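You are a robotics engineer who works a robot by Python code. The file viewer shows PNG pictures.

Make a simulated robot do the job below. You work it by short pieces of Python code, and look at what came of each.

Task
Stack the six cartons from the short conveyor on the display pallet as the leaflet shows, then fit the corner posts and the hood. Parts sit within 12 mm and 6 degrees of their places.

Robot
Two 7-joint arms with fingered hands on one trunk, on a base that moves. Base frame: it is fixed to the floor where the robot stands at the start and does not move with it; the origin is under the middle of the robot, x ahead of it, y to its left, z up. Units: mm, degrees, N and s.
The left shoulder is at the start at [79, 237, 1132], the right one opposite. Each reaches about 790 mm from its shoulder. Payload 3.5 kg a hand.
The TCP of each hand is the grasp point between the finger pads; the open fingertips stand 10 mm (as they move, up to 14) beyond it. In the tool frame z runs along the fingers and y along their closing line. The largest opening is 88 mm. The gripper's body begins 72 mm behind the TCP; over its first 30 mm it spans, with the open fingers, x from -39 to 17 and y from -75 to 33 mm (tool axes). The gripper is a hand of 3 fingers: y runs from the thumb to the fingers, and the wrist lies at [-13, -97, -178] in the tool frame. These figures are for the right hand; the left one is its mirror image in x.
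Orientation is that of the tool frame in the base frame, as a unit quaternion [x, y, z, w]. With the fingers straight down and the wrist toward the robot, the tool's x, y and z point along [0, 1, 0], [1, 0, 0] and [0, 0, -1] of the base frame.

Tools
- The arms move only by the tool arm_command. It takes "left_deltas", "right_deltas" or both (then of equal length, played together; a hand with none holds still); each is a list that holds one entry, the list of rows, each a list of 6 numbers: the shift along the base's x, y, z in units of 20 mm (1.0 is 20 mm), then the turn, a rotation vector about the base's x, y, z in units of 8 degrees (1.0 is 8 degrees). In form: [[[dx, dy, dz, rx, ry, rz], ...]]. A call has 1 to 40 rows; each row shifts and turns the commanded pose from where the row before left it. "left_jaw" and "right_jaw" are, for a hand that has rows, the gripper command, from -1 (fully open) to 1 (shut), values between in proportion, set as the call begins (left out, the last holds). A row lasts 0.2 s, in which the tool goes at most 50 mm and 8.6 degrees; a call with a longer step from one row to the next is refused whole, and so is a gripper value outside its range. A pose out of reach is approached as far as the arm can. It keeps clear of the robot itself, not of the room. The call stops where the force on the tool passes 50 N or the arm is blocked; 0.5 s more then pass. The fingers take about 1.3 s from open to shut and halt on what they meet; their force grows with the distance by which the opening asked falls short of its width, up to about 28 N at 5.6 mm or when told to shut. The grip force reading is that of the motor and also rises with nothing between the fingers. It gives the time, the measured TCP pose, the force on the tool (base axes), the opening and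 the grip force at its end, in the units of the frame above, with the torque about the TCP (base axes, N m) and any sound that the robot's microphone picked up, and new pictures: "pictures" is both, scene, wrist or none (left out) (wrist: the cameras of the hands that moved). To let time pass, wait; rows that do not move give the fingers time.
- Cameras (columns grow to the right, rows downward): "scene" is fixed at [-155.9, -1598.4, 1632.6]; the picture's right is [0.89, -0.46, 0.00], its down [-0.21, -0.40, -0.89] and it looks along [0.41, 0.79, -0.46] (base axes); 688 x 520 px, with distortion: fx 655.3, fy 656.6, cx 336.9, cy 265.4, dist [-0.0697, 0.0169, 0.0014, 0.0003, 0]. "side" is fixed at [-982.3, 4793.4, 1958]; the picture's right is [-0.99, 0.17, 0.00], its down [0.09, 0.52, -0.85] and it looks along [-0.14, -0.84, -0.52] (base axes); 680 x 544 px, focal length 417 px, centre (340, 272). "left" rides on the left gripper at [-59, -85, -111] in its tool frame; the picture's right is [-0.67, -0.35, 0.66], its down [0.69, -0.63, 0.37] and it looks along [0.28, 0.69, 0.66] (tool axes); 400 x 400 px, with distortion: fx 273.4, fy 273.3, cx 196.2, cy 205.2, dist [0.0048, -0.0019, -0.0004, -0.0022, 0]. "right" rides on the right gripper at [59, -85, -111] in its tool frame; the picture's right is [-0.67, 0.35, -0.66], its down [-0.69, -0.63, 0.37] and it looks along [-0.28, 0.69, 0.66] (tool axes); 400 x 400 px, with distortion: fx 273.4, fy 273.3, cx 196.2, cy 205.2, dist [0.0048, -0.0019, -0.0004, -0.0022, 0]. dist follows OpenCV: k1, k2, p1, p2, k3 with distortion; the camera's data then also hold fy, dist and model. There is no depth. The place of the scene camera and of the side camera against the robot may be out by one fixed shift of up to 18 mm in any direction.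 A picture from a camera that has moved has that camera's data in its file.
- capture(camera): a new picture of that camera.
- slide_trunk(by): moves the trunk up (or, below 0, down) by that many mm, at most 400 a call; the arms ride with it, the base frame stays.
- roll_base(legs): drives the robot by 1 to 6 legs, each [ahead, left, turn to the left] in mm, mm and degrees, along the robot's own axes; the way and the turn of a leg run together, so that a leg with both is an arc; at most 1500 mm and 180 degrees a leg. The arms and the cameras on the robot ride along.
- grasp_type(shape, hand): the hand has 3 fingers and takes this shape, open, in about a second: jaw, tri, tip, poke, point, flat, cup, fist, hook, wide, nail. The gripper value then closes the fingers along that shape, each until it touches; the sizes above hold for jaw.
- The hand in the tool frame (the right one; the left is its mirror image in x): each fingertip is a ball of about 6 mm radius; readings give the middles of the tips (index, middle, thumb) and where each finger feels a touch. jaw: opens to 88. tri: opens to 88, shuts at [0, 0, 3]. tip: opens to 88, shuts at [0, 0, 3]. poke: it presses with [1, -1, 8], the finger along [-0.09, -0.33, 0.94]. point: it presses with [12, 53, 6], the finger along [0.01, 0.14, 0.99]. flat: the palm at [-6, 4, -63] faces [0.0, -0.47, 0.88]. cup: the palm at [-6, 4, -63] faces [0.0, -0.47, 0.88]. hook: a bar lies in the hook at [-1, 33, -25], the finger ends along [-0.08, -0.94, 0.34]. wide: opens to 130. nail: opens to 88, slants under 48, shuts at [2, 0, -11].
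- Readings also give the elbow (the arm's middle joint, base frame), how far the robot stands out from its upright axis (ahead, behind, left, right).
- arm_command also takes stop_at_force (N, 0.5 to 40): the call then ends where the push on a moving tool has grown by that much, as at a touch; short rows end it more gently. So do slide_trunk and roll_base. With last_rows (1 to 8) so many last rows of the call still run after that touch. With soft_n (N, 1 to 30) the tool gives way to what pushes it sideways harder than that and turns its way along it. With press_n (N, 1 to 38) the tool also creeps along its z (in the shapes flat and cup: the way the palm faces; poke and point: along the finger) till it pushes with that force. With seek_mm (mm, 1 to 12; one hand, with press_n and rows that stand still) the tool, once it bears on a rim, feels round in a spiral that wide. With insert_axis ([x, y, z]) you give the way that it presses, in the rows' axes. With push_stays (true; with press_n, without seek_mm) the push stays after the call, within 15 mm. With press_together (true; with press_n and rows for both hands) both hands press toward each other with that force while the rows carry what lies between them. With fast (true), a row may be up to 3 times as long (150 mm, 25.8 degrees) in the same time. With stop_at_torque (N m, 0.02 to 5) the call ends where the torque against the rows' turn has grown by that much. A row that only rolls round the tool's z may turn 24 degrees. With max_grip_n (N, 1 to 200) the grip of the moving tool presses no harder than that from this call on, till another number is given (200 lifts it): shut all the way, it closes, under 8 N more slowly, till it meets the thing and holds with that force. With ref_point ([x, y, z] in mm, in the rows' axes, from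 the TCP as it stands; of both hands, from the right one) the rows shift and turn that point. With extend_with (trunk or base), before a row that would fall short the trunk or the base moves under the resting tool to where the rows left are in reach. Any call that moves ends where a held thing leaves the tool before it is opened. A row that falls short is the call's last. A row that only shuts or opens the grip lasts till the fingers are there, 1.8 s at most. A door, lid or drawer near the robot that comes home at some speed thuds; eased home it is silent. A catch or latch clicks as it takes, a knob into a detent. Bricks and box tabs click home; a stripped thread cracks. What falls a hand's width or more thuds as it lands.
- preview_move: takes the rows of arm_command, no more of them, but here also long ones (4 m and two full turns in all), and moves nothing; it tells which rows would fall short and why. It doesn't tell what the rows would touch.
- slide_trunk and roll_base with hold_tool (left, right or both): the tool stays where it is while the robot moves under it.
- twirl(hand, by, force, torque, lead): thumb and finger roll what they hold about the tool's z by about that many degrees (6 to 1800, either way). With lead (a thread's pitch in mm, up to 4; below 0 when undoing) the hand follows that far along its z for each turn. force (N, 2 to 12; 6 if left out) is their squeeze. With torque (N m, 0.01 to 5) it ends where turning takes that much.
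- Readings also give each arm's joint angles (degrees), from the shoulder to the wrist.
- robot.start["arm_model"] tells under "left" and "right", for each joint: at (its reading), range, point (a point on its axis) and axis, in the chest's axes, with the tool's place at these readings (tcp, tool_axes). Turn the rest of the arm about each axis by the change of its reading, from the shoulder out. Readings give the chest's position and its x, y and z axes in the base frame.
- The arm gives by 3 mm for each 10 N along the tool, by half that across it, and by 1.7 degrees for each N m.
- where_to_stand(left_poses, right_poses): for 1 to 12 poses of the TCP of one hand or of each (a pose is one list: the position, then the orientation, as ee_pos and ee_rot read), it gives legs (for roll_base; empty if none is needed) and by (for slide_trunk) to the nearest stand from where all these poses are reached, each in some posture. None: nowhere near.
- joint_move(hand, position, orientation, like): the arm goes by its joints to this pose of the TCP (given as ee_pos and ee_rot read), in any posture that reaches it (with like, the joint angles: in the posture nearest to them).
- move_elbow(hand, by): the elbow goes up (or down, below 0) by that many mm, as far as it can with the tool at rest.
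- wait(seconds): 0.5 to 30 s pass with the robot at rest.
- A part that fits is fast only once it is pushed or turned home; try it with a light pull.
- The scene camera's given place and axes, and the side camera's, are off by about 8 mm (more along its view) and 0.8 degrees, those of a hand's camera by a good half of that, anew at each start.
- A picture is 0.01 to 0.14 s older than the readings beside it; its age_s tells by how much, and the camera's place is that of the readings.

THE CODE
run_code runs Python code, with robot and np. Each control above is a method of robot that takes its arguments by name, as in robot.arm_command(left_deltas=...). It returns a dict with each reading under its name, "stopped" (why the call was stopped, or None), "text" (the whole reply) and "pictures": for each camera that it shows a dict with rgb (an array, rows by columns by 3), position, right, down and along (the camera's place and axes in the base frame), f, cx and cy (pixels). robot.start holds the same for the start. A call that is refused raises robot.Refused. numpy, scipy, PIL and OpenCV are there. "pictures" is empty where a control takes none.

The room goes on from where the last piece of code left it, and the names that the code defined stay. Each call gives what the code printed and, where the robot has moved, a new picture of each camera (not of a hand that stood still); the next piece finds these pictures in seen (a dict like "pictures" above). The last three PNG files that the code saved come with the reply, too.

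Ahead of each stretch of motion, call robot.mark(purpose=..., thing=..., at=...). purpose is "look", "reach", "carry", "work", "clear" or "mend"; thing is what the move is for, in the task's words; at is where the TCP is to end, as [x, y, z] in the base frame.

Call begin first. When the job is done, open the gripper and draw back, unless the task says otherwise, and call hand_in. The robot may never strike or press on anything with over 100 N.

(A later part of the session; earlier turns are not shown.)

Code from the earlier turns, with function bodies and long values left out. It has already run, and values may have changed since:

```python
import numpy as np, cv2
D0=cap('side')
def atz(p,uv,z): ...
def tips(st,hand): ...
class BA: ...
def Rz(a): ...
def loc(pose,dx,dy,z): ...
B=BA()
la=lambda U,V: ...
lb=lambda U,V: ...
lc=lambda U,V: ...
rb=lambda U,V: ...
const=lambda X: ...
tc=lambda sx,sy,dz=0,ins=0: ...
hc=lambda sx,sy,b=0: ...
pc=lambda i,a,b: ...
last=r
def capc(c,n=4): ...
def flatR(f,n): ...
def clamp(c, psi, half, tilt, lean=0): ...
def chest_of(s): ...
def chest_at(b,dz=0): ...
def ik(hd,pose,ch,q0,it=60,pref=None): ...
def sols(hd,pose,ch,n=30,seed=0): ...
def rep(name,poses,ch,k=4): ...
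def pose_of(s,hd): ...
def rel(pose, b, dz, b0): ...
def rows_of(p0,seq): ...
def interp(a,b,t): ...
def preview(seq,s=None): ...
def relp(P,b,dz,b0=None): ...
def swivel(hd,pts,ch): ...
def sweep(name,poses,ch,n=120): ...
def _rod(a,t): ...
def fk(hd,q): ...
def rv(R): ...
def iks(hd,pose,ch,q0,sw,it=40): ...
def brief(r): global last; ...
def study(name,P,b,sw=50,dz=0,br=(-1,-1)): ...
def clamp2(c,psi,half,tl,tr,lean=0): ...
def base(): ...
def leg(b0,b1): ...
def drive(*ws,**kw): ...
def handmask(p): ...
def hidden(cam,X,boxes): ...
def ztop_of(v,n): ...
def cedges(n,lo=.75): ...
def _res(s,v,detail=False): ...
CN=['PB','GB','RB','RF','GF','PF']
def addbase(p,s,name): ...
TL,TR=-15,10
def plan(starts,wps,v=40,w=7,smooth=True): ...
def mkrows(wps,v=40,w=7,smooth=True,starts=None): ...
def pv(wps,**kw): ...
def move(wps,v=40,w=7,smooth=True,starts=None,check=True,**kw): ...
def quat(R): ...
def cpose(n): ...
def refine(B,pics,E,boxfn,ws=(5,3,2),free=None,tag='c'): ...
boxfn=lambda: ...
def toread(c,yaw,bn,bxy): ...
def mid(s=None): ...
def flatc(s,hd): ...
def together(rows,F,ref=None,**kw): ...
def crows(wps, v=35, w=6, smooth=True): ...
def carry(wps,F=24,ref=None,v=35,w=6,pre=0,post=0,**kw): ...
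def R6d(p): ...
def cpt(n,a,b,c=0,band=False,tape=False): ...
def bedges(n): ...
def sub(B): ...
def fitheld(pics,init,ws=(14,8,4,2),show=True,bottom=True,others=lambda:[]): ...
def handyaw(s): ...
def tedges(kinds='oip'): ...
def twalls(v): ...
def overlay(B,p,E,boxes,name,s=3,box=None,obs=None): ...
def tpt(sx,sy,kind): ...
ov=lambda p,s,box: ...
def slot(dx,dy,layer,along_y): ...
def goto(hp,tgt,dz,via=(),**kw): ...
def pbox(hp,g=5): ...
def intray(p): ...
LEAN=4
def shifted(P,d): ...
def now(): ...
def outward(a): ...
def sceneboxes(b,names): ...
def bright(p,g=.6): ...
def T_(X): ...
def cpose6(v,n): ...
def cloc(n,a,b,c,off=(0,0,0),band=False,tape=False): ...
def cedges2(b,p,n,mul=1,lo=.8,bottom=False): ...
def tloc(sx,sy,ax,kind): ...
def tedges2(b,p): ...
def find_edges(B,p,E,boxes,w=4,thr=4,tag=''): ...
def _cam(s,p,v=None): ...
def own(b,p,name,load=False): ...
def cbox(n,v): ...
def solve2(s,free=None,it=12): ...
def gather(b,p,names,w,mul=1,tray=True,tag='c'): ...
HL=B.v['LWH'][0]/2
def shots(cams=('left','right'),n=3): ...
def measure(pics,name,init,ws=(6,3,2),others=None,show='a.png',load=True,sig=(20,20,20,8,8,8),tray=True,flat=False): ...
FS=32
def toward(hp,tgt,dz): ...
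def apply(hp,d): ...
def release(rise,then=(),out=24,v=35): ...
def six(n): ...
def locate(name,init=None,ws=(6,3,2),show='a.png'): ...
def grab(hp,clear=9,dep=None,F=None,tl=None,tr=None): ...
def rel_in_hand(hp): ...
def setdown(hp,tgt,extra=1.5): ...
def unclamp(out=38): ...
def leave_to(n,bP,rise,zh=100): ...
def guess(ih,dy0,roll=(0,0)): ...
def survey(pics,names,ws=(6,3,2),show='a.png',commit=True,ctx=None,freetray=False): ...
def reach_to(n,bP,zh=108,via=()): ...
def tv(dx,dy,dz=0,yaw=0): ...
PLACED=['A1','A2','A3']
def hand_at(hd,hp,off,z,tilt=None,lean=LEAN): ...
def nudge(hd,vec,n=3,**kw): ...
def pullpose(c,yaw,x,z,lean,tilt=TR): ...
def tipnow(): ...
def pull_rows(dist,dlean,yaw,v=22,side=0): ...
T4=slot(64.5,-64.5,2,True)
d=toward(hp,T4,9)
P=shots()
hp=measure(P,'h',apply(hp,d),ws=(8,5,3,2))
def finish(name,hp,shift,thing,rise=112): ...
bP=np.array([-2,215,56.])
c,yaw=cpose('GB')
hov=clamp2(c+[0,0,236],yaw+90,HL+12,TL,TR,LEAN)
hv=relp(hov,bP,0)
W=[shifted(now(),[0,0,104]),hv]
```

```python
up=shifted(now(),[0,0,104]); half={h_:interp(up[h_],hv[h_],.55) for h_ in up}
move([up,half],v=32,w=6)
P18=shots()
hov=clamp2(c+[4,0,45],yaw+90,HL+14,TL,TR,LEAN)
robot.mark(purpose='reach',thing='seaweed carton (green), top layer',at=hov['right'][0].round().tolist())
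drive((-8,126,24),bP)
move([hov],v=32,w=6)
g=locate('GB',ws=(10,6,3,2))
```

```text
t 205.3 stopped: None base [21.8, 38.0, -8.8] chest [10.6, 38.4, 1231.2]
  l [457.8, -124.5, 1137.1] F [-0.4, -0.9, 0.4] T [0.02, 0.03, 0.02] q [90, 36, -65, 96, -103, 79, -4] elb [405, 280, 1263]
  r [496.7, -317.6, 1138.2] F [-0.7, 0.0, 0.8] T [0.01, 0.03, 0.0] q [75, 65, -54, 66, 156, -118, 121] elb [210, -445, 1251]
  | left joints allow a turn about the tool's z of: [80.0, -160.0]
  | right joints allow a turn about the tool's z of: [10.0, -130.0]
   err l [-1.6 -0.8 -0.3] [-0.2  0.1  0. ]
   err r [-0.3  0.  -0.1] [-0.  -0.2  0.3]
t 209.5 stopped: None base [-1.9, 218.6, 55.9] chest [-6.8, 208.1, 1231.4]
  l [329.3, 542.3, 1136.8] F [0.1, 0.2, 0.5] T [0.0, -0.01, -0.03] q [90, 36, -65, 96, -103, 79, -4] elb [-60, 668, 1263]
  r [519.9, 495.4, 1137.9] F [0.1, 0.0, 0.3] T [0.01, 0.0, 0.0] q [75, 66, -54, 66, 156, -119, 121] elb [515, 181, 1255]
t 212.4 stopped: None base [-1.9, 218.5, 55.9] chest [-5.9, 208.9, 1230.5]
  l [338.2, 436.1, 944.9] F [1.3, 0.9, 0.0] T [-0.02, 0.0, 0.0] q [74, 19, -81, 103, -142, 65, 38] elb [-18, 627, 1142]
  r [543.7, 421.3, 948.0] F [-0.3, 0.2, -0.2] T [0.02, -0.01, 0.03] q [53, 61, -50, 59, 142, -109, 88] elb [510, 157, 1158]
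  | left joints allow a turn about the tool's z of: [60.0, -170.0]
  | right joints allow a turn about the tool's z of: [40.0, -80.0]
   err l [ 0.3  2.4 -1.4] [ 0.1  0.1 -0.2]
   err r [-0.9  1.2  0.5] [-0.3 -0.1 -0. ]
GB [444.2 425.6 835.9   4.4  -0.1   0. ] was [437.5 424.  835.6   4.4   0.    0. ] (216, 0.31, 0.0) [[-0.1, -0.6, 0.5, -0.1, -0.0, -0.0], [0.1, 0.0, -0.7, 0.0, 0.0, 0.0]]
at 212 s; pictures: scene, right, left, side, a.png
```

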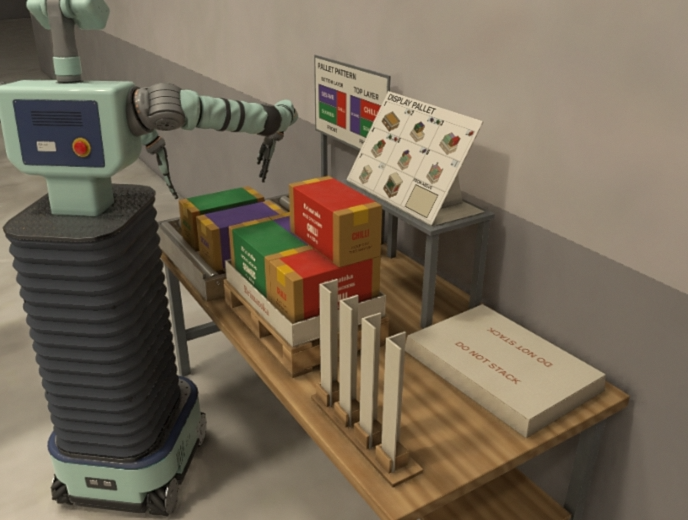

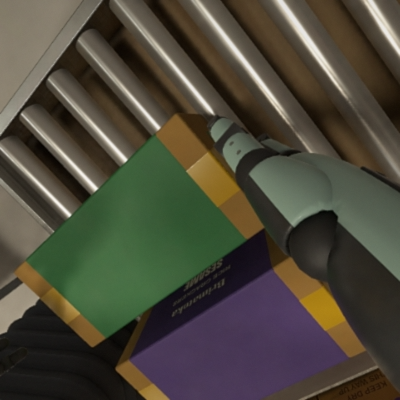

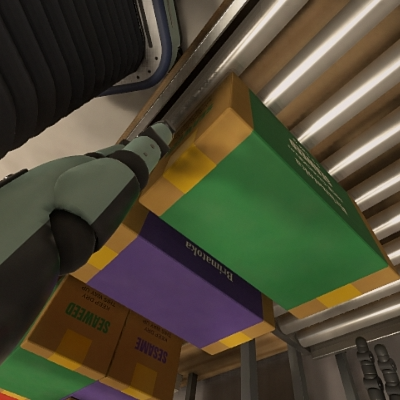

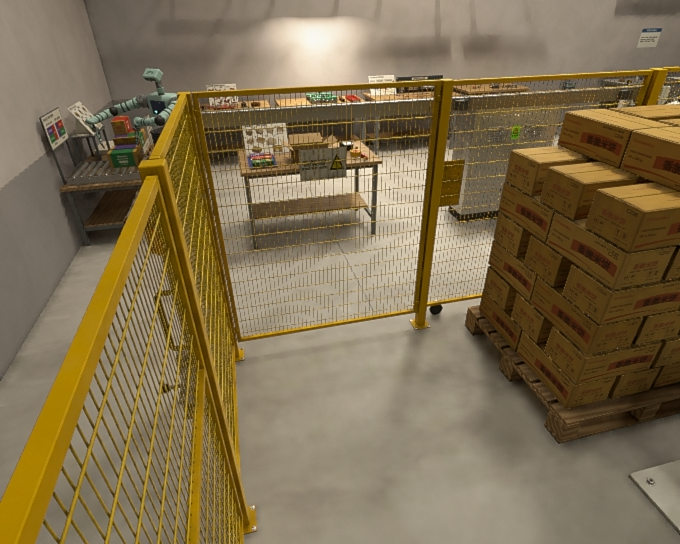

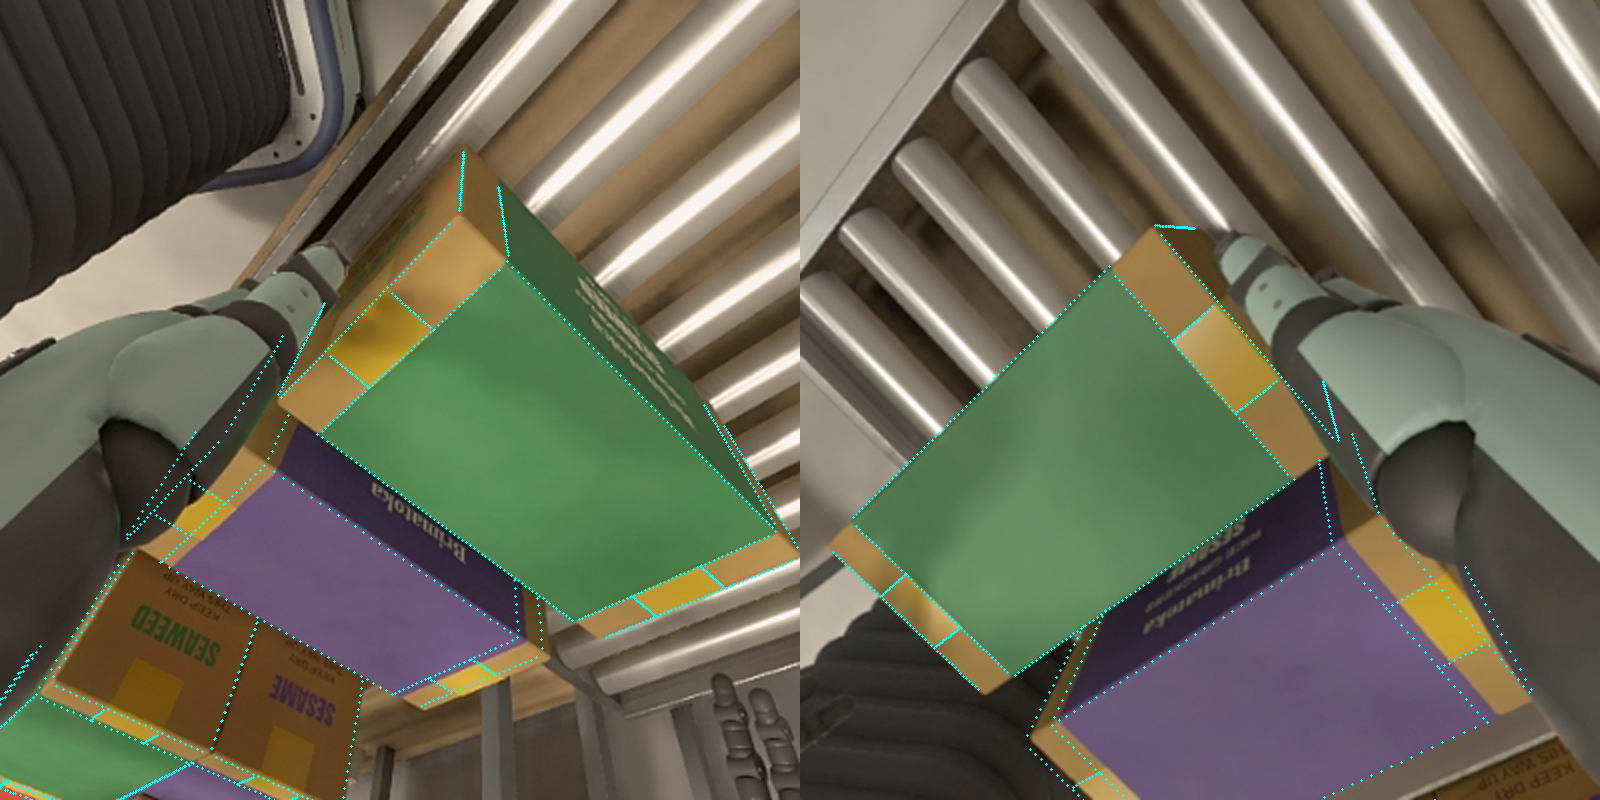

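```python
def rect(c,yaw,hx,hy,n=12):
    t=np.linspace(-1,1,n); P=np.r_[np.c_[t*hx,t*0+hy],np.c_[t*hx,t*0-hy],np.c_[t*0+hx,t*hy],np.c_[t*0-hx,t*hy]]
    return P@Rz(yaw)[:2,:2].T+np.array(c[:2])
def dist_rect(P,c,yaw,hx,hy):
    q=np.abs((P-np.array(c[:2]))@Rz(yaw)[:2,:2])-[hx,hy]; return (np.linalg.norm(np.maximum(q,0),axis=1)+np.minimum(q.max(1),0)).min()
def arc(b0,b1,n=15):
    a,l,th=leg(np.array(b0,float),np.array(b1,float)); o=[]
    for s in np.linspace(0,1,n):
        t=np.radians(th*s); V=np.eye(2) if abs(t)<1e-6 else np.array([[np.sin(t),-(1-np.cos(t))],[1-np.cos(t),np.sin(t)]])/t
        o.append(np.r_[np.array(b0[:2])+Rz(b0[2])[:2,:2]@V@np.array([a,l])*s,b0[2]+th*s])
    return o
def sweepclear(relp_,ws):
    b=base(); path=[]
    for w in ws: path+=arc(b,w); b=np.array(w,float)
    dA=dP=1e9; xm=-1e9
    for b in path:
        c=b[:2]+Rz(b[2])[:2,:2]@relp_[:2]; y=b[2]+relp_[2]-90; P=np.r_[rect(c,y,130,64),rect(c,y,165,35)]
        dA=min(dA,dist_rect(P,B.v['A4'],B.v['A4'][2],130,64)); dP=min(dP,dist_rect(P,loc(B.v['p0'],22,-150,0),4.5,22,150)); xm=max(xm,(Rz(-4.5)@np.r_[b[:2],0])[0])
    return round(dA),round(dP),round(xm),'arrive',intray(np.r_[c,y])
print('rel now',(Rz(-55.9)@np.r_[g[:2]-base()[:2],0]).round())
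for rp in ([400,-120,25],[410,-150,27],[390,-100,22]):
  for ws in ([(-50,90,-15)],[(-55,200,20),(-20,70,-17)],[(-45,215,15),(-10,80,-18)],[(-30,225,10),(0,90,-18)]):
    print(rp,ws,sweepclear(np.array(rp,float),ws))
for b in [(-10,80,-18),(-20,70,-17)]: study('place',clamp2(slot(-64,-64,2,True)[:3]-[0,0,58],4.5,121,TL,TR),b,80,br=(1,-1))
```

```text
rel now [ 422. -253.    0.]
[400, -120, 25] [(-50, 90, -15)] (-9, 158, 17, 'arrive', (array([-193.9,  -10.7]), np.float64(5.5)))
[400, -120, 25] [(-55, 200, 20), (-20, 70, -17)] (0, 122, 15, 'arrive', (array([-174.4,  -44.6]), np.float64(3.5)))
[400, -120, 25] [(-45, 215, 15), (-10, 80, -18)] (-1, 125, 15, 'arrive', (array([-168.2,  -41.1]), np.float64(2.5)))
[400, -120, 25] [(-30, 225, 10), (0, 90, -18)] (-1, 133, 15, 'arrive', (array([-157.5,  -32. ]), np.float64(2.5)))
[410, -150, 27] [(-50, 90, -15)] (-32, 128, 17, 'arrive', (array([-194.5,  -42.4]), np.float64(7.5)))
[410, -150, 27] [(-55, 200, 20), (-20, 70, -17)] (-17, 91, 15, 'arrive', (array([-176.1,  -76.2]), np.float64(5.5)))
[410, -150, 27] [(-45, 215, 15), (-10, 80, -18)] (-15, 94, 15, 'arrive', (array([-170.4,  -72.7]), np.float64(4.5)))
[410, -150, 27] [(-30, 225, 10), (0, 90, -18)] (-19, 102, 15, 'arrive', (array([-159.7,  -63.5]), np.float64(4.5)))
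[390, -100, 22] [(-50, 90, -15)] (6, 179, 17, 'arrive', (array([-196.7,   11.4]), np.float64(2.5)))
[390, -100, 22] [(-55, 200, 20), (-20, 70, -17)] (18, 143, 15, 'arrive', (array([-176.4,  -22.4]), np.float64(0.5)))
[390, -100, 22] [(-45, 215, 15), (-10, 80, -18)] (16, 145, 15, 'arrive', (array([-169.8,  -18.8]), np.float64(-0.5)))
[390, -100, 22] [(-30, 225, 10), (0, 90, -18)] (12, 154, 15, 'arrive', (array([-159.1,   -9.6]), np.float64(-0.5)))
place
    l [75, 37, -64, 88, -108, 82, -27] m55  elb [402, 295, 1187] wr [473, 17, 1197]
    r [65, 56, -53, 79, 131, -95, 125] m33  elb [117, -408, 1188] wr [401, -362, 1196]
place
    l [75, 37, -63, 86, -107, 83, -30] m56  elb [389, 291, 1188] wr [473, 17, 1197]
    r [65, 56, -54, 79, 130, -94, 126] m33  elb [118, -414, 1188] wr [401, -362, 1196]
at 212 s; pictures: none, as the robot has not moved
```

```python
for rp in ([400,-120,25],[410,-100,22],[420,-130,24]):
  for ws in ([(-70,280,-17),(-10,70,-17)],[(-90,250,-17),(0,70,-17)],[(-100,220,-15),(10,50,-15)],[(-120,200,-15),(10,50,-15)],[(-130,120,-15)]):
    print(rp,ws,sweepclear(np.array(rp,float),ws))
```

```text
[400, -120, 25] [(-70, 280, -17), (-10, 70, -17)] (69, 120, 15, 'arrive', (array([-164.4,  -45.4]), np.float64(3.5)))
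[400, -120, 25] [(-90, 250, -17), (0, 70, -17)] (66, 119, 15, 'arrive', (array([-154.5,  -46.2]), np.float64(3.5)))
[400, -120, 25] [(-100, 220, -15), (10, 50, -15)] (58, 108, 15, 'arrive', (array([-137.3,  -55.3]), np.float64(5.5)))
[400, -120, 25] [(-120, 200, -15), (10, 50, -15)] (60, 108, 15, 'arrive', (array([-137.3,  -55.3]), np.float64(5.5)))
[400, -120, 25] [(-130, 120, -15)] (29, 214, 15, 'arrive', (array([-271.4,   25.4]), np.float64(5.5)))
[410, -100, 22] [(-70, 280, -17), (-10, 70, -17)] (74, 134, 15, 'arrive', (array([-147.8,  -30.5]), np.float64(0.5)))
[410, -100, 22] [(-90, 250, -17), (0, 70, -17)] (73, 133, 15, 'arrive', (array([-137.8,  -31.3]), np.float64(0.5)))
[410, -100, 22] [(-100, 220, -15), (10, 50, -15)] (52, 124, 15, 'arrive', (array([-121.2,  -39.8]), np.float64(2.5)))
[410, -100, 22] [(-120, 200, -15), (10, 50, -15)] (52, 124, 15, 'arrive', (array([-121.2,  -39.8]), np.float64(2.5)))
[410, -100, 22] [(-130, 120, -15)] (38, 223, 15, 'arrive', (array([-255.3,   40.9]), np.float64(2.5)))
[420, -130, 24] [(-70, 280, -17), (-10, 70, -17)] (48, 103, 15, 'arrive', (array([-149.5,  -62. ]), np.float64(2.5)))
[420, -130, 24] [(-90, 250, -17), (0, 70, -17)] (46, 102, 15, 'arrive', (array([-139.5,  -62.8]), np.float64(2.5)))
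[420, -130, 24] [(-100, 220, -15), (10, 50, -15)] (37, 91, 15, 'arrive', (array([-121.7,  -71.4]), np.float64(4.5)))
[420, -130, 24] [(-120, 200, -15), (10, 50, -15)] (39, 91, 15, 'arrive', (array([-121.7,  -71.4]), np.float64(4.5)))
[420, -130, 24] [(-130, 120, -15)] (7, 194, 15, 'arrive', (array([-255.8,    9.3]), np.float64(4.5)))
at 212 s; pictures: none, as the robot has not moved
```

```python
print([atz(D0,uv,0).round() for uv in [(254,248),(374,233),(87,244)]])
print(sweepclear(np.array([410,-110,23.]),[(-90,250,-17),(5,55,-17)]))
grab(g,clear=9)
robot.mark(purpose='carry',thing='seaweed carton (green), top layer front right',at=[440,-250,1030])
cw=base()[:2]+Rz(base()[2])[:2,:2]@[410,-110]; sh=cw-g[:2]; dyaw=base()[2]+23-90-g[3]
r=carry([[0,0,70,0],[sh[0],sh[1],216,dyaw]],F=FS,v=13,w=1.6); CN.remove('GB')
P=shots(); hp=measure(P,'h',g+[sh[0],sh[1],214,dyaw,0,0],others=[],tray=False,load=False,show=None); print('in hand',rel_in_hand(hp))
ih=rel_in_hand(hp); dy0=hp[3]-handyaw(last)
```

```text
[array([-748., 1061.,    0.]), array([-1997.,   932.,     0.]), array([910., 695.,   0.])]
(68, 108, 15, 'arrive', (array([-137.7,  -55.9]), np.float64(1.5)))
t 215.2 stopped: None base [-1.9, 218.6, 55.9] chest [-5.9, 208.7, 1230.5]
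  l [353.6, 434.7, 843.3] F [0.4, -0.1, 0.1] T [0.0, -0.01, -0.02] q [63, 12, -86, 87, -146, 54, 34] elb [-16, 590, 1080]
  r [535.5, 420.7, 844.6] F [0.7, 0.2, 0.0] T [0.0, 0.01, 0.0] q [48, 49, -50, 44, 133, -100, 73] elb [486, 186, 1106]
  | left joints allow a turn about the tool's z of: [50.0, -150.0]
  | right joints allow a turn about the tool's z of: [30.0, -50.0]
   err l [-0.  -1.5 -0.2] [-0.1 -0.3 -0.1]
   err r [ 1.1 -0.1 -0.2] [ 0.2 -0.  -0.1]
t 217.5 stopped: None base [-1.9, 218.5, 55.9] chest [-5.6, 207.8, 1231.5]
  l [372.0, 433.2, 841.3] F [-34.7, -0.3, -0.2] T [-0.02, 1.08, 0.21] q [65, 7, -85, 80, -141, 55, 31] elb [6, 578, 1088]
  r [519.2, 422.5, 846.2] F [34.7, 1.9, -4.1] T [-0.03, -1.11, -0.86] q [45, 53, -50, 57, 129, -94, 80] elb [490, 156, 1106]
  | left_touch: [[-8.4, 80.4, -19.6], [10.1, 89.2, -16.0], [-26.3, 25.6, -46.9]]
  | right_touch: [[10.8, 81.3, -21.2], [-8.1, 91.2, -17.5], [33.0, 41.4, -40.2]]
  | left joints allow a turn about the tool's z of: [60.0, -120.0]
  | right joints allow a turn about the tool's z of: [40.0, -70.0]
  mid [446.2 423.9 779.2] 235.1 [[-9.2, 87.3, -1.4], [10.4, 97.7, -1.8], [-33.8, 50.1, -1.8]] [[11.2, 88.3, -2.6], [-8.5, 98.1, -5.2], [34.3, 49.5, -3.0]]
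t 222.6 stopped: None base [-1.9, 218.5, 55.9] chest [-6.2, 208.1, 1231.2]
  l [248.9, 517.0, 1058.0] F [-29.0, 6.6, -3.6] T [0.31, 1.12, -0.05] q [80, 46, -70, 117, -109, 70, 4] elb [-122, 687, 1230]
  r [392.1, 472.1, 1059.3] F [29.7, -5.6, -5.6] T [-0.3, -1.27, -0.52] q [59, 73, -51, 107, 133, -87, 133] elb [522, 119, 1219]
  | left_touch: [[-9.0, 79.7, -18.2], [10.4, 88.0, -15.0], [-27.1, 27.0, -45.1]]
  | right_touch: [[10.1, 79.3, -19.7], [-8.7, 89.0, -14.2], [32.8, 45.4, -36.5]]
  | left joints allow a turn about the tool's z of: [60.0, -280.0]
  | right joints allow a turn about the tool's z of: [40.0, -150.0]
  mid [320.1 490.8 994.4] 239.3 [[-9.2, 89.3, 1.4], [9.9, 97.4, -0.9], [-31.4, 51.0, -0.5]] [[10.6, 87.6, 0.3], [-9.1, 97.1, -1.2], [30.7, 49.7, -0.3]]
h [ 320.1  492.8 1051.9  -10.5    0.9    0.3] sd [0.6 0.7 0.7 0.1 0.2 0.1] tray (array([-130.6,  608.4]), np.float64(-15.0)) bottom [-130.8  610.7] (62, 0.45, 0.0) [[0.0, -1.1, 1.1, -0.1, -0.1, 0.1], [0.1, 0.2, -1.5, 0.1, 0.1, -0.1]]
in hand [-0.4  2.  57.4]
at 223 s; pictures: scene, right, left, side
```

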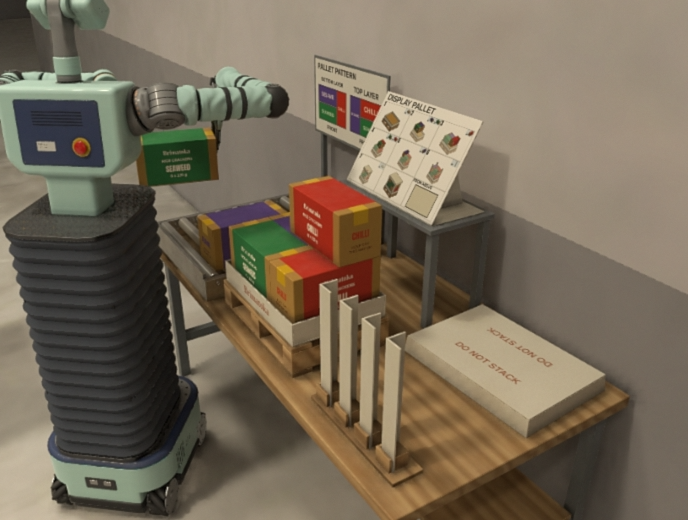

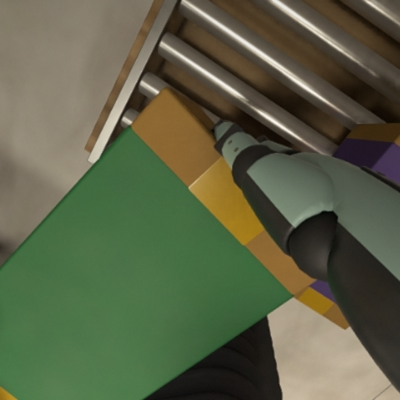

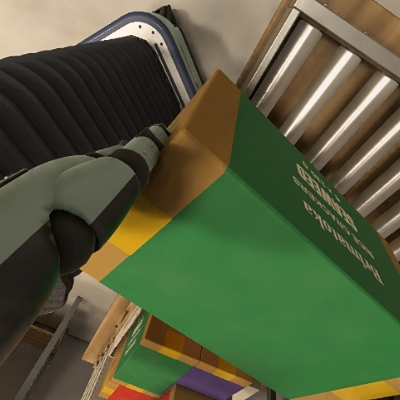

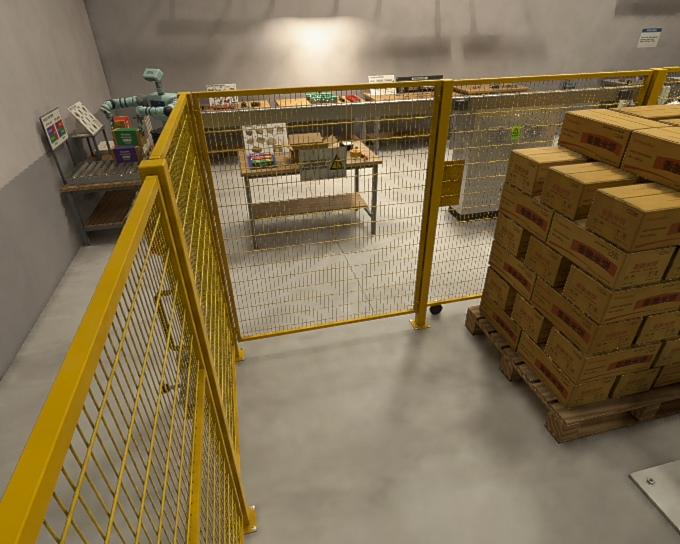

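```python
import inspect
print(base(), mid())
```

```text
[ -1.9 218.5  55.9] (array([320.14613167, 490.79923284, 994.43060374]), np.float64(239.29295096971043))
at 223 s; pictures: none, as the robot has not moved
```

```python
drive((-90,250,-17),(5,55,-17))
P=shots(); hp=measure(P,'h',guess(ih,dy0),ws=(10,6,3,2))
```

```text
t 247.1 stopped: None base [-5.0, 49.5, -18.7] chest [-10.3, 51.5, 1231.0]
  l [355.8, -110.7, 1059.1] F [-2.6, 30.0, -2.9] T [1.38, 0.09, -0.19] q [80, 46, -70, 116, -108, 71, 3] elb [420, 291, 1230]
  r [349.8, -261.5, 1060.4] F [2.6, -29.8, -4.9] T [-1.58, -0.06, -0.31] q [59, 73, -51, 107, 132, -87, 133] elb [46, -479, 1219]
  | left_touch: [[-10.0, 79.8, -18.1], [9.4, 88.0, -13.9], [-27.0, 26.6, -44.7]]
  | right_touch: [[9.5, 80.1, -18.3], [-9.6, 88.4, -13.5], [28.6, 43.4, -36.7]]
h [ 347.3 -189.4 1052.7  -84.4    2.2   -0. ] sd [0.6 0.4 0.7 0.1 0.3 0.2] tray (array([-156.7,  -73.8]), np.float64(1.1)) bottom [-151.3  -73.8] (179, 0.44, 0.0) [[-1.7, -2.1, -0.4, 0.4, -0.5, -0.3], [2.9, 0.8, 0.0, 0.1, 0.3, -0.0]]
at 247 s; pictures: scene, right, left, side, a.png
```

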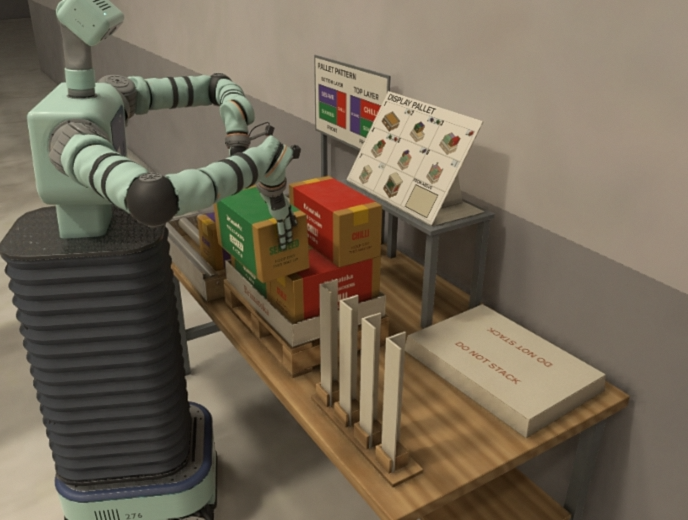

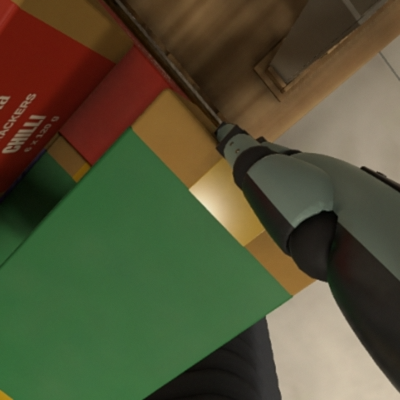

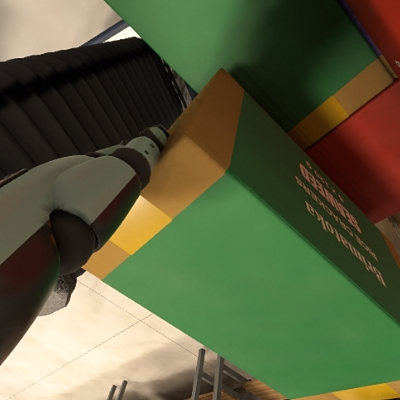

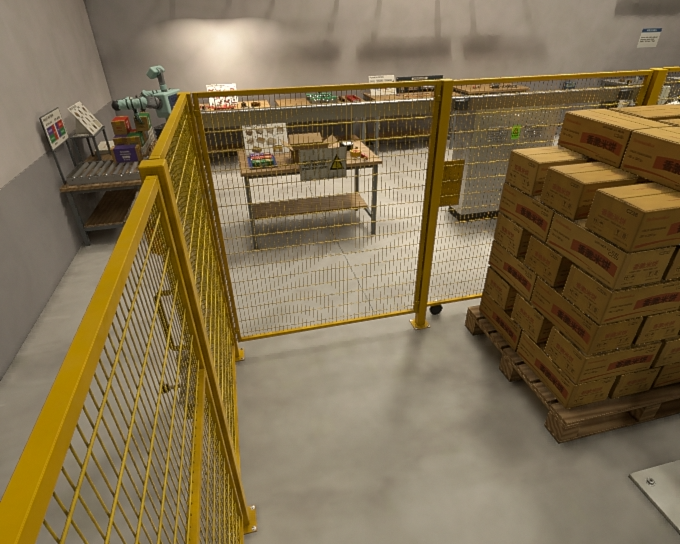

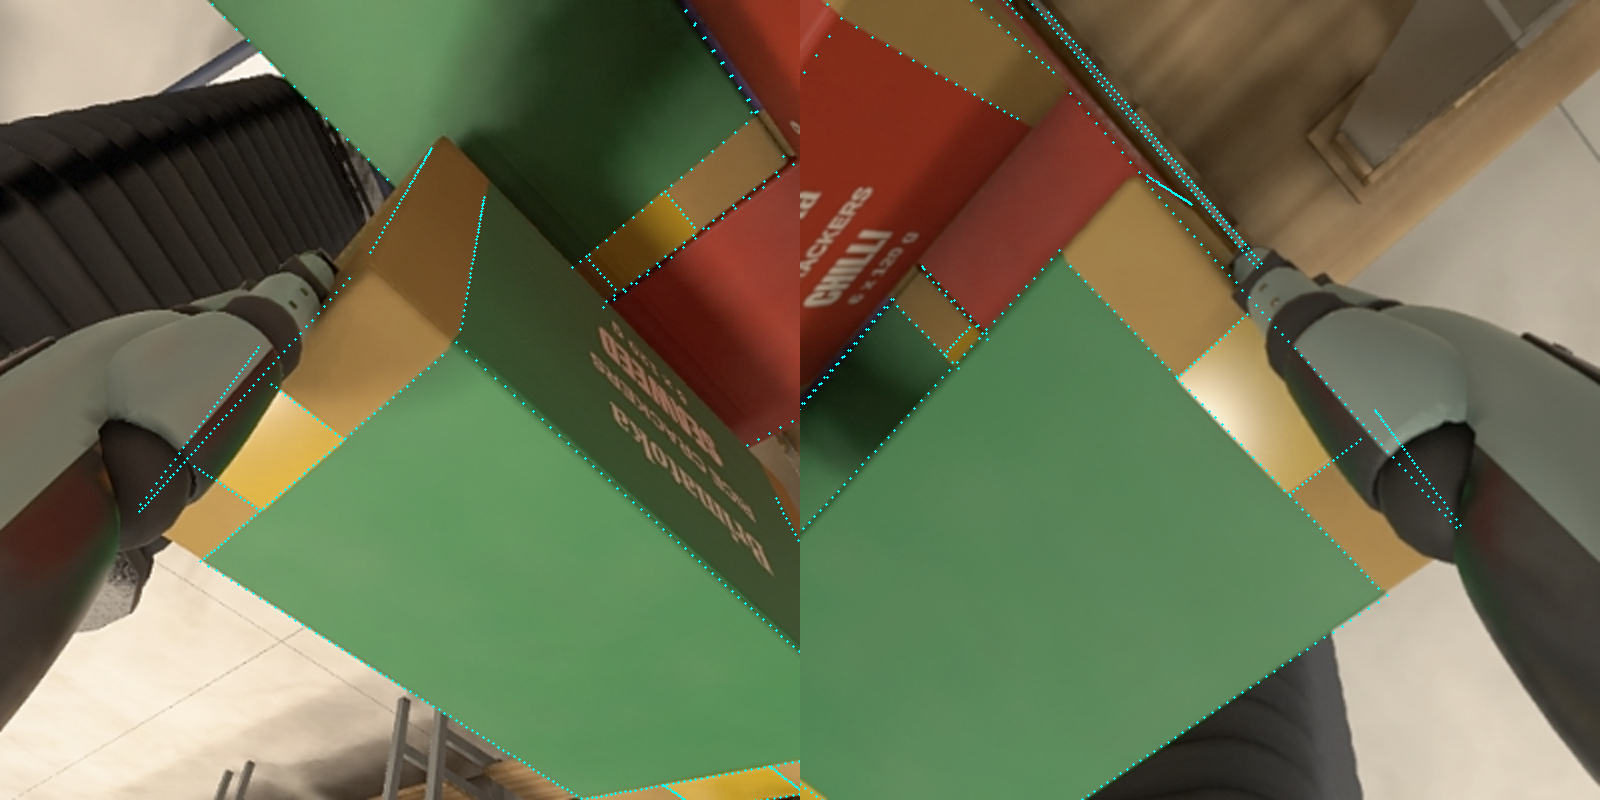

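```python
tgt=slot(-68,-66.3,2,True)
d=toward(hp,tgt,9); print(tgt,d.round(1))
w1=d*np.array([.7,.9,.35,1,1,1])
carry([w1,d],F=FS,ref=hp[:3],v=11,w=1.2)
P=shots(); hp=measure(P,'h',apply(hp,d),ws=(6,3,2))
```

```text
[ 435.21039541 -174.98536771 1025.97251025  -85.51822512] [ 87.9  14.4 -17.7  -0.2   2.2  -1.1]
t 249.6 stopped: None base [-5.0, 49.5, -18.7] chest [-10.0, 52.1, 1229.7]
  l [446.0, -98.2, 1041.8] F [-1.4, 31.9, -4.0] T [1.44, 0.04, -0.31] q [78, 48, -70, 98, -97, 74, -22] elb [418, 298, 1227]
  r [437.6, -247.4, 1042.8] F [2.3, -32.3, -4.7] T [-1.68, -0.04, -0.33] q [68, 57, -57, 86, 131, -92, 133] elb [127, -442, 1202]
  | left_touch: [[-10.1, 79.2, -17.9], [9.9, 88.2, -14.4], [-25.4, 26.4, -44.5]]
  | right_touch: [[9.9, 79.0, -18.5], [-9.2, 87.8, -13.6], [28.4, 42.5, -36.5]]
  | left joints allow a turn about the tool's z of: [70.0, -310.0]
  | right joints allow a turn about the tool's z of: [40.0, -160.0]
  mid [ 435.8 -173.6  978.9] 240.2 [[-9.6, 87.5, 0.2], [8.9, 96.8, 0.7], [-29.5, 50.7, -1.2]] [[10.6, 87.6, 0.3], [-8.7, 96.7, 1.7], [30.0, 49.5, -0.3]]
h [ 436.  -176.2 1039.1  -85.6    0.1    0. ] sd [0.3 0.2 0.6 0.1 0.2 0.1] tray (array([-67.3, -67.5]), np.float64(-0.1)) bottom [-67.  -67.5] (156, 0.36, 0.0) [[-2.5, 2.0, -5.0, -0.1, -0.7, -0.4], [3.5, -0.6, -3.5, 0.7, 0.4, 0.1]]
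at 250 s; pictures: scene, right, left, side, a.png
```

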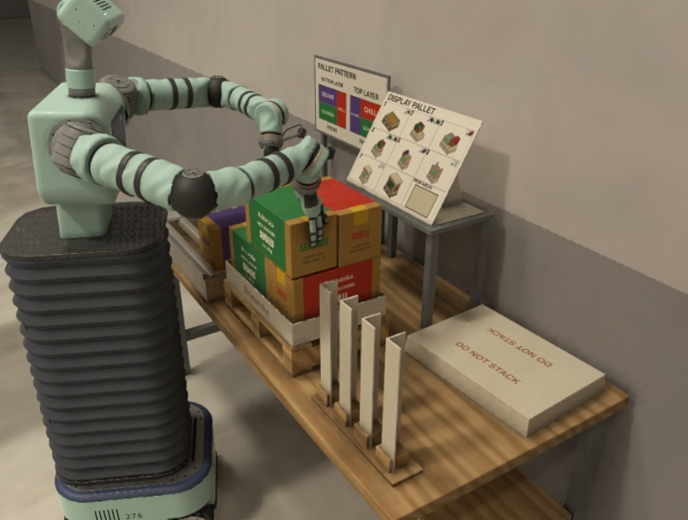

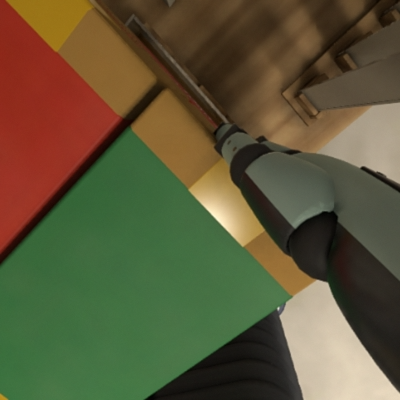

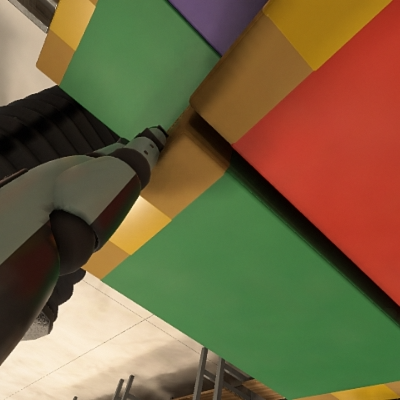

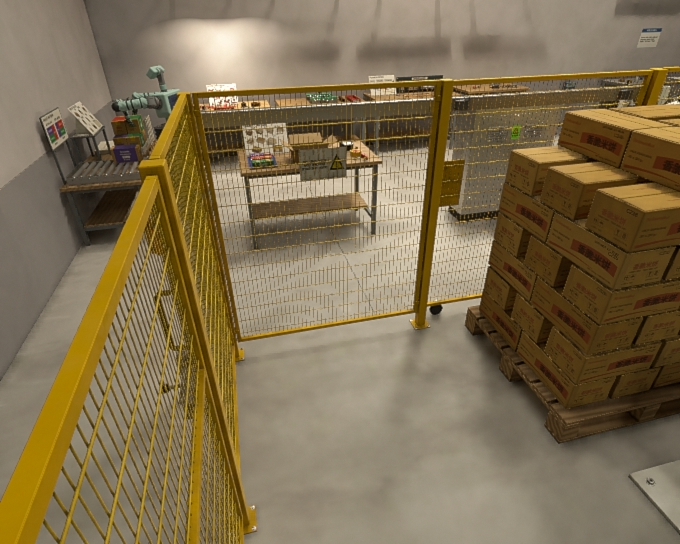

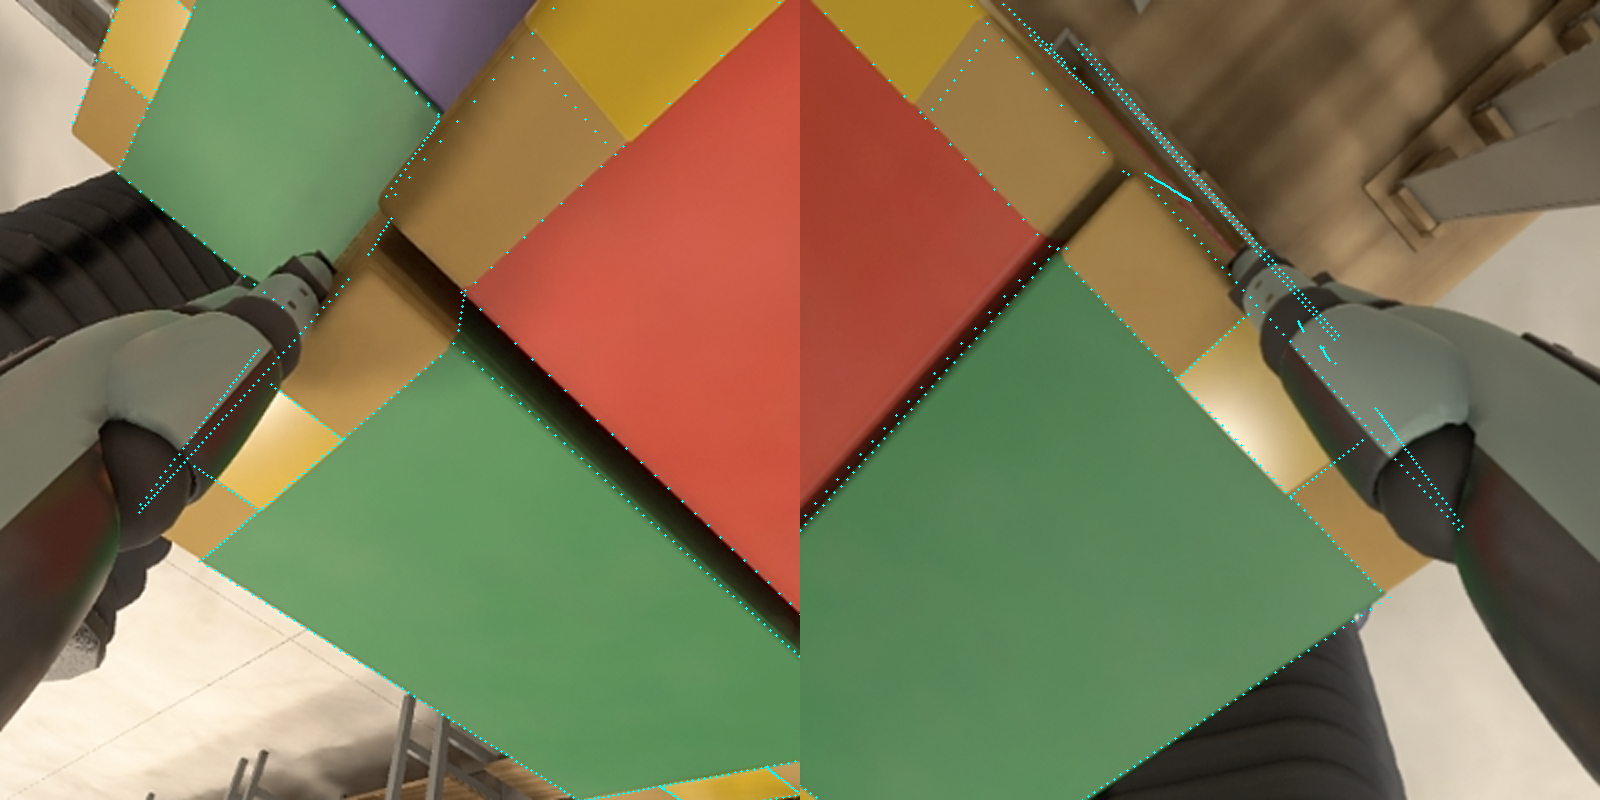

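```python
P=finish('A5',hp,tv(3,1,-9.5),'seaweed carton (green)')
print(last['left_ft_force'],last['right_ft_force'])
```

```text
t 251.2 stopped: None base [-5.0, 49.5, -18.7] chest [-10.9, 53.7, 1230.1]
  l [448.2, -96.4, 1032.4] F [-2.5, 31.8, 3.6] T [1.74, 0.14, -0.22] q [77, 47, -71, 97, -97, 73, -24] elb [415, 301, 1216]
  r [438.9, -246.5, 1034.1] F [1.9, -31.8, 0.3] T [-1.96, -0.15, -0.3] q [68, 56, -58, 85, 130, -91, 133] elb [129, -440, 1198]
  | left_touch: [[-7.8, 78.9, -18.3], [9.6, 86.9, -13.1], [-24.3, 27.1, -45.0]]
  | right_touch: [[10.2, 79.4, -18.5], [-9.5, 87.7, -13.6], [30.6, 40.6, -38.4]]
  | left joints allow a turn about the tool's z of: [70.0, -310.0]
  | right joints allow a turn about the tool's z of: [40.0, -160.0]
  mid [ 437.7 -172.4  970.1] 241.8 [[-9.0, 88.1, 2.1], [9.3, 97.0, 1.9], [-29.5, 50.7, -1.2]] [[10.1, 88.1, 1.6], [-8.7, 96.7, 1.7], [30.8, 50.0, 0.3]]
t 253.5 stopped: None base [-5.0, 49.5, -18.7] chest [-10.6, 53.4, 1230.0]
  l [442.3, -70.1, 1033.2] F [0.1, 0.3, 0.9] T [0.0, -0.03, 0.0] q [76, 52, -70, 103, -97, 72, -23] elb [413, 331, 1220]
  r [442.9, -270.5, 1034.1] F [-0.1, 0.2, -0.5] T [-0.01, 0.02, 0.01] q [67, 56, -57, 80, 133, -94, 127] elb [130, -439, 1199]
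  | left joints allow a turn about the tool's z of: [70.0, -310.0]
  | right joints allow a turn about the tool's z of: [40.0, -150.0]
  mid [ 437.3 -171.   970. ] 291.4
A5 (array([-63.1, -66.6]), np.float64(0.6)) [0.2 0.2 0.1]
(194, 0.34, 0.0) [[1.5, 2.2, 1.3, -0.7, 0.4, -0.1], [0.1, -1.0, 0.4, 0.3, -0.0, 0.0]]
[0.1, 0.3, 0.9] [-0.1, 0.2, -0.5]
at 253 s; pictures: scene, right, left, side, a.png
```

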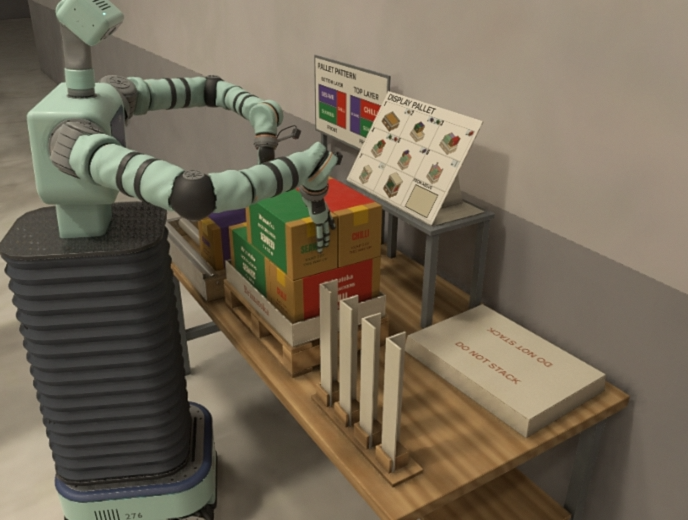

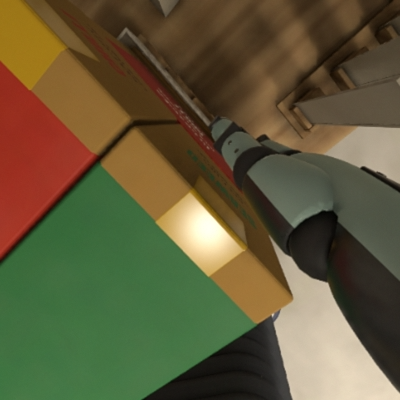

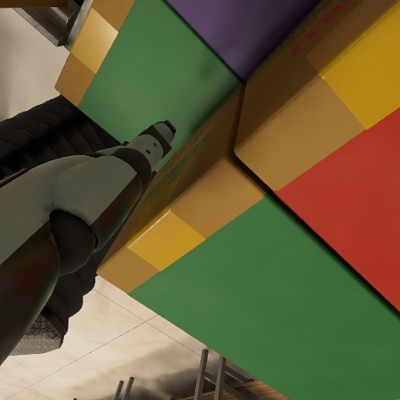

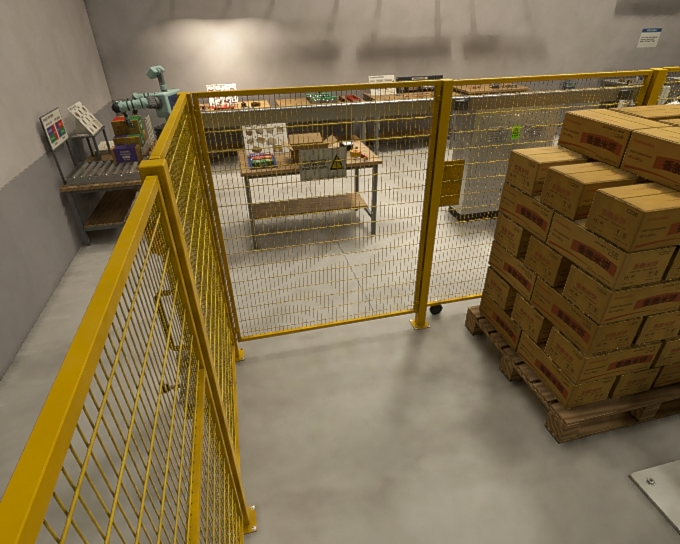

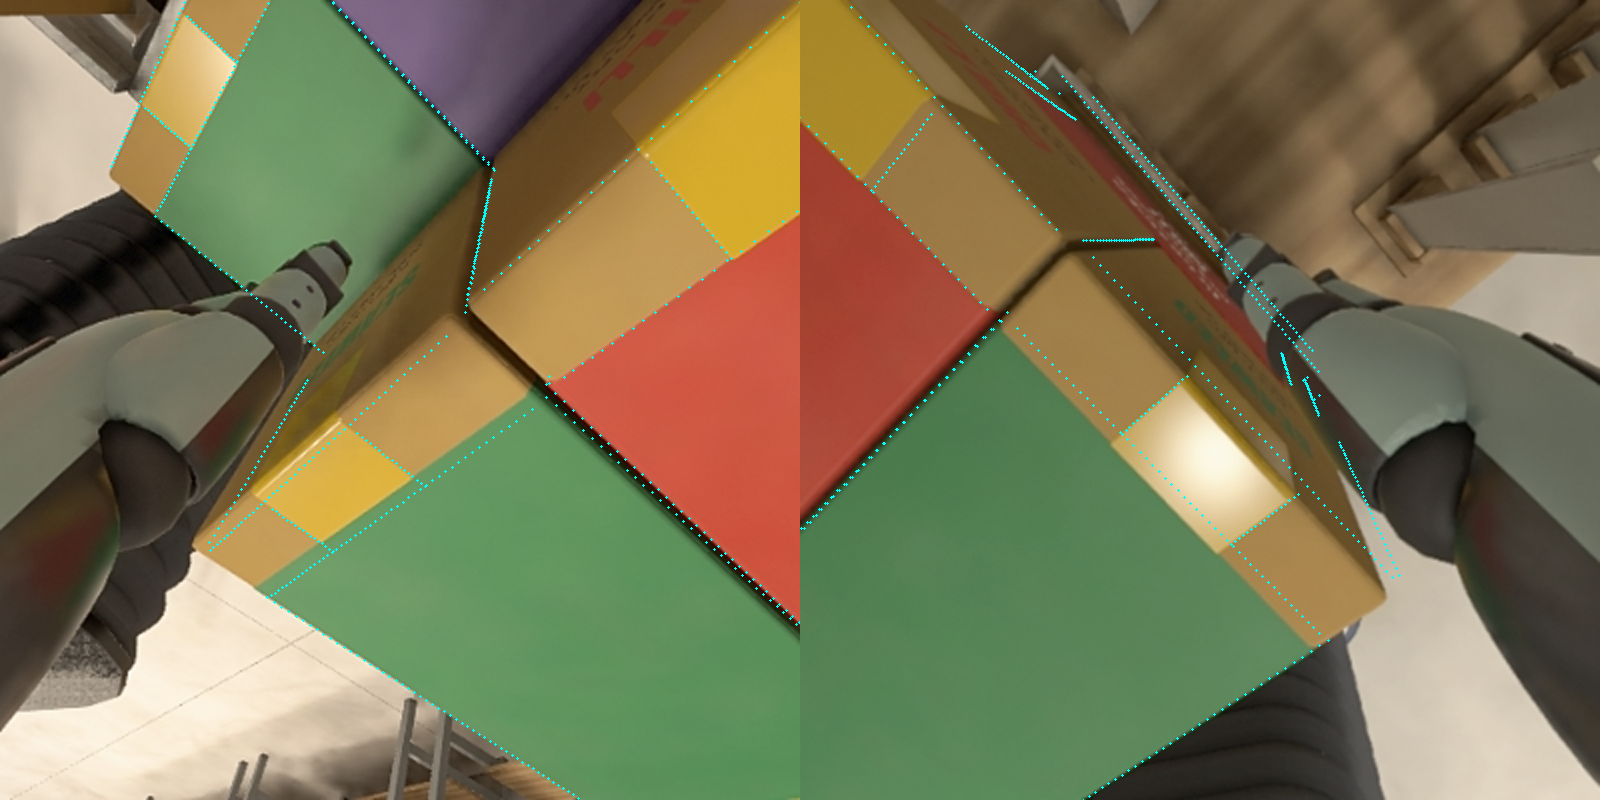

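```python
B.par('A5',np.r_[loc(B.v['tray'],-64,-63,0)[:2],B.v['A5'][2]-.5])
b_=survey(P,['A5','A4'],ws=(6,4,3,2),commit=False)
```

```text
A5 (array([-63.2, -61. ]), np.float64(0.3)) [0.5 0.3 0.1]
A4 (array([ 64.9, -62.9]), np.float64(-0.4)) [0.4 0.3 0.1]
(251, 0.47, 0.0) [[0.8, 0.5, 0.8, -0.4, 0.3, -0.0], [-0.1, 1.0, 0.2, -0.0, 0.0, 0.0]]
at 253 s; pictures: a.png
```

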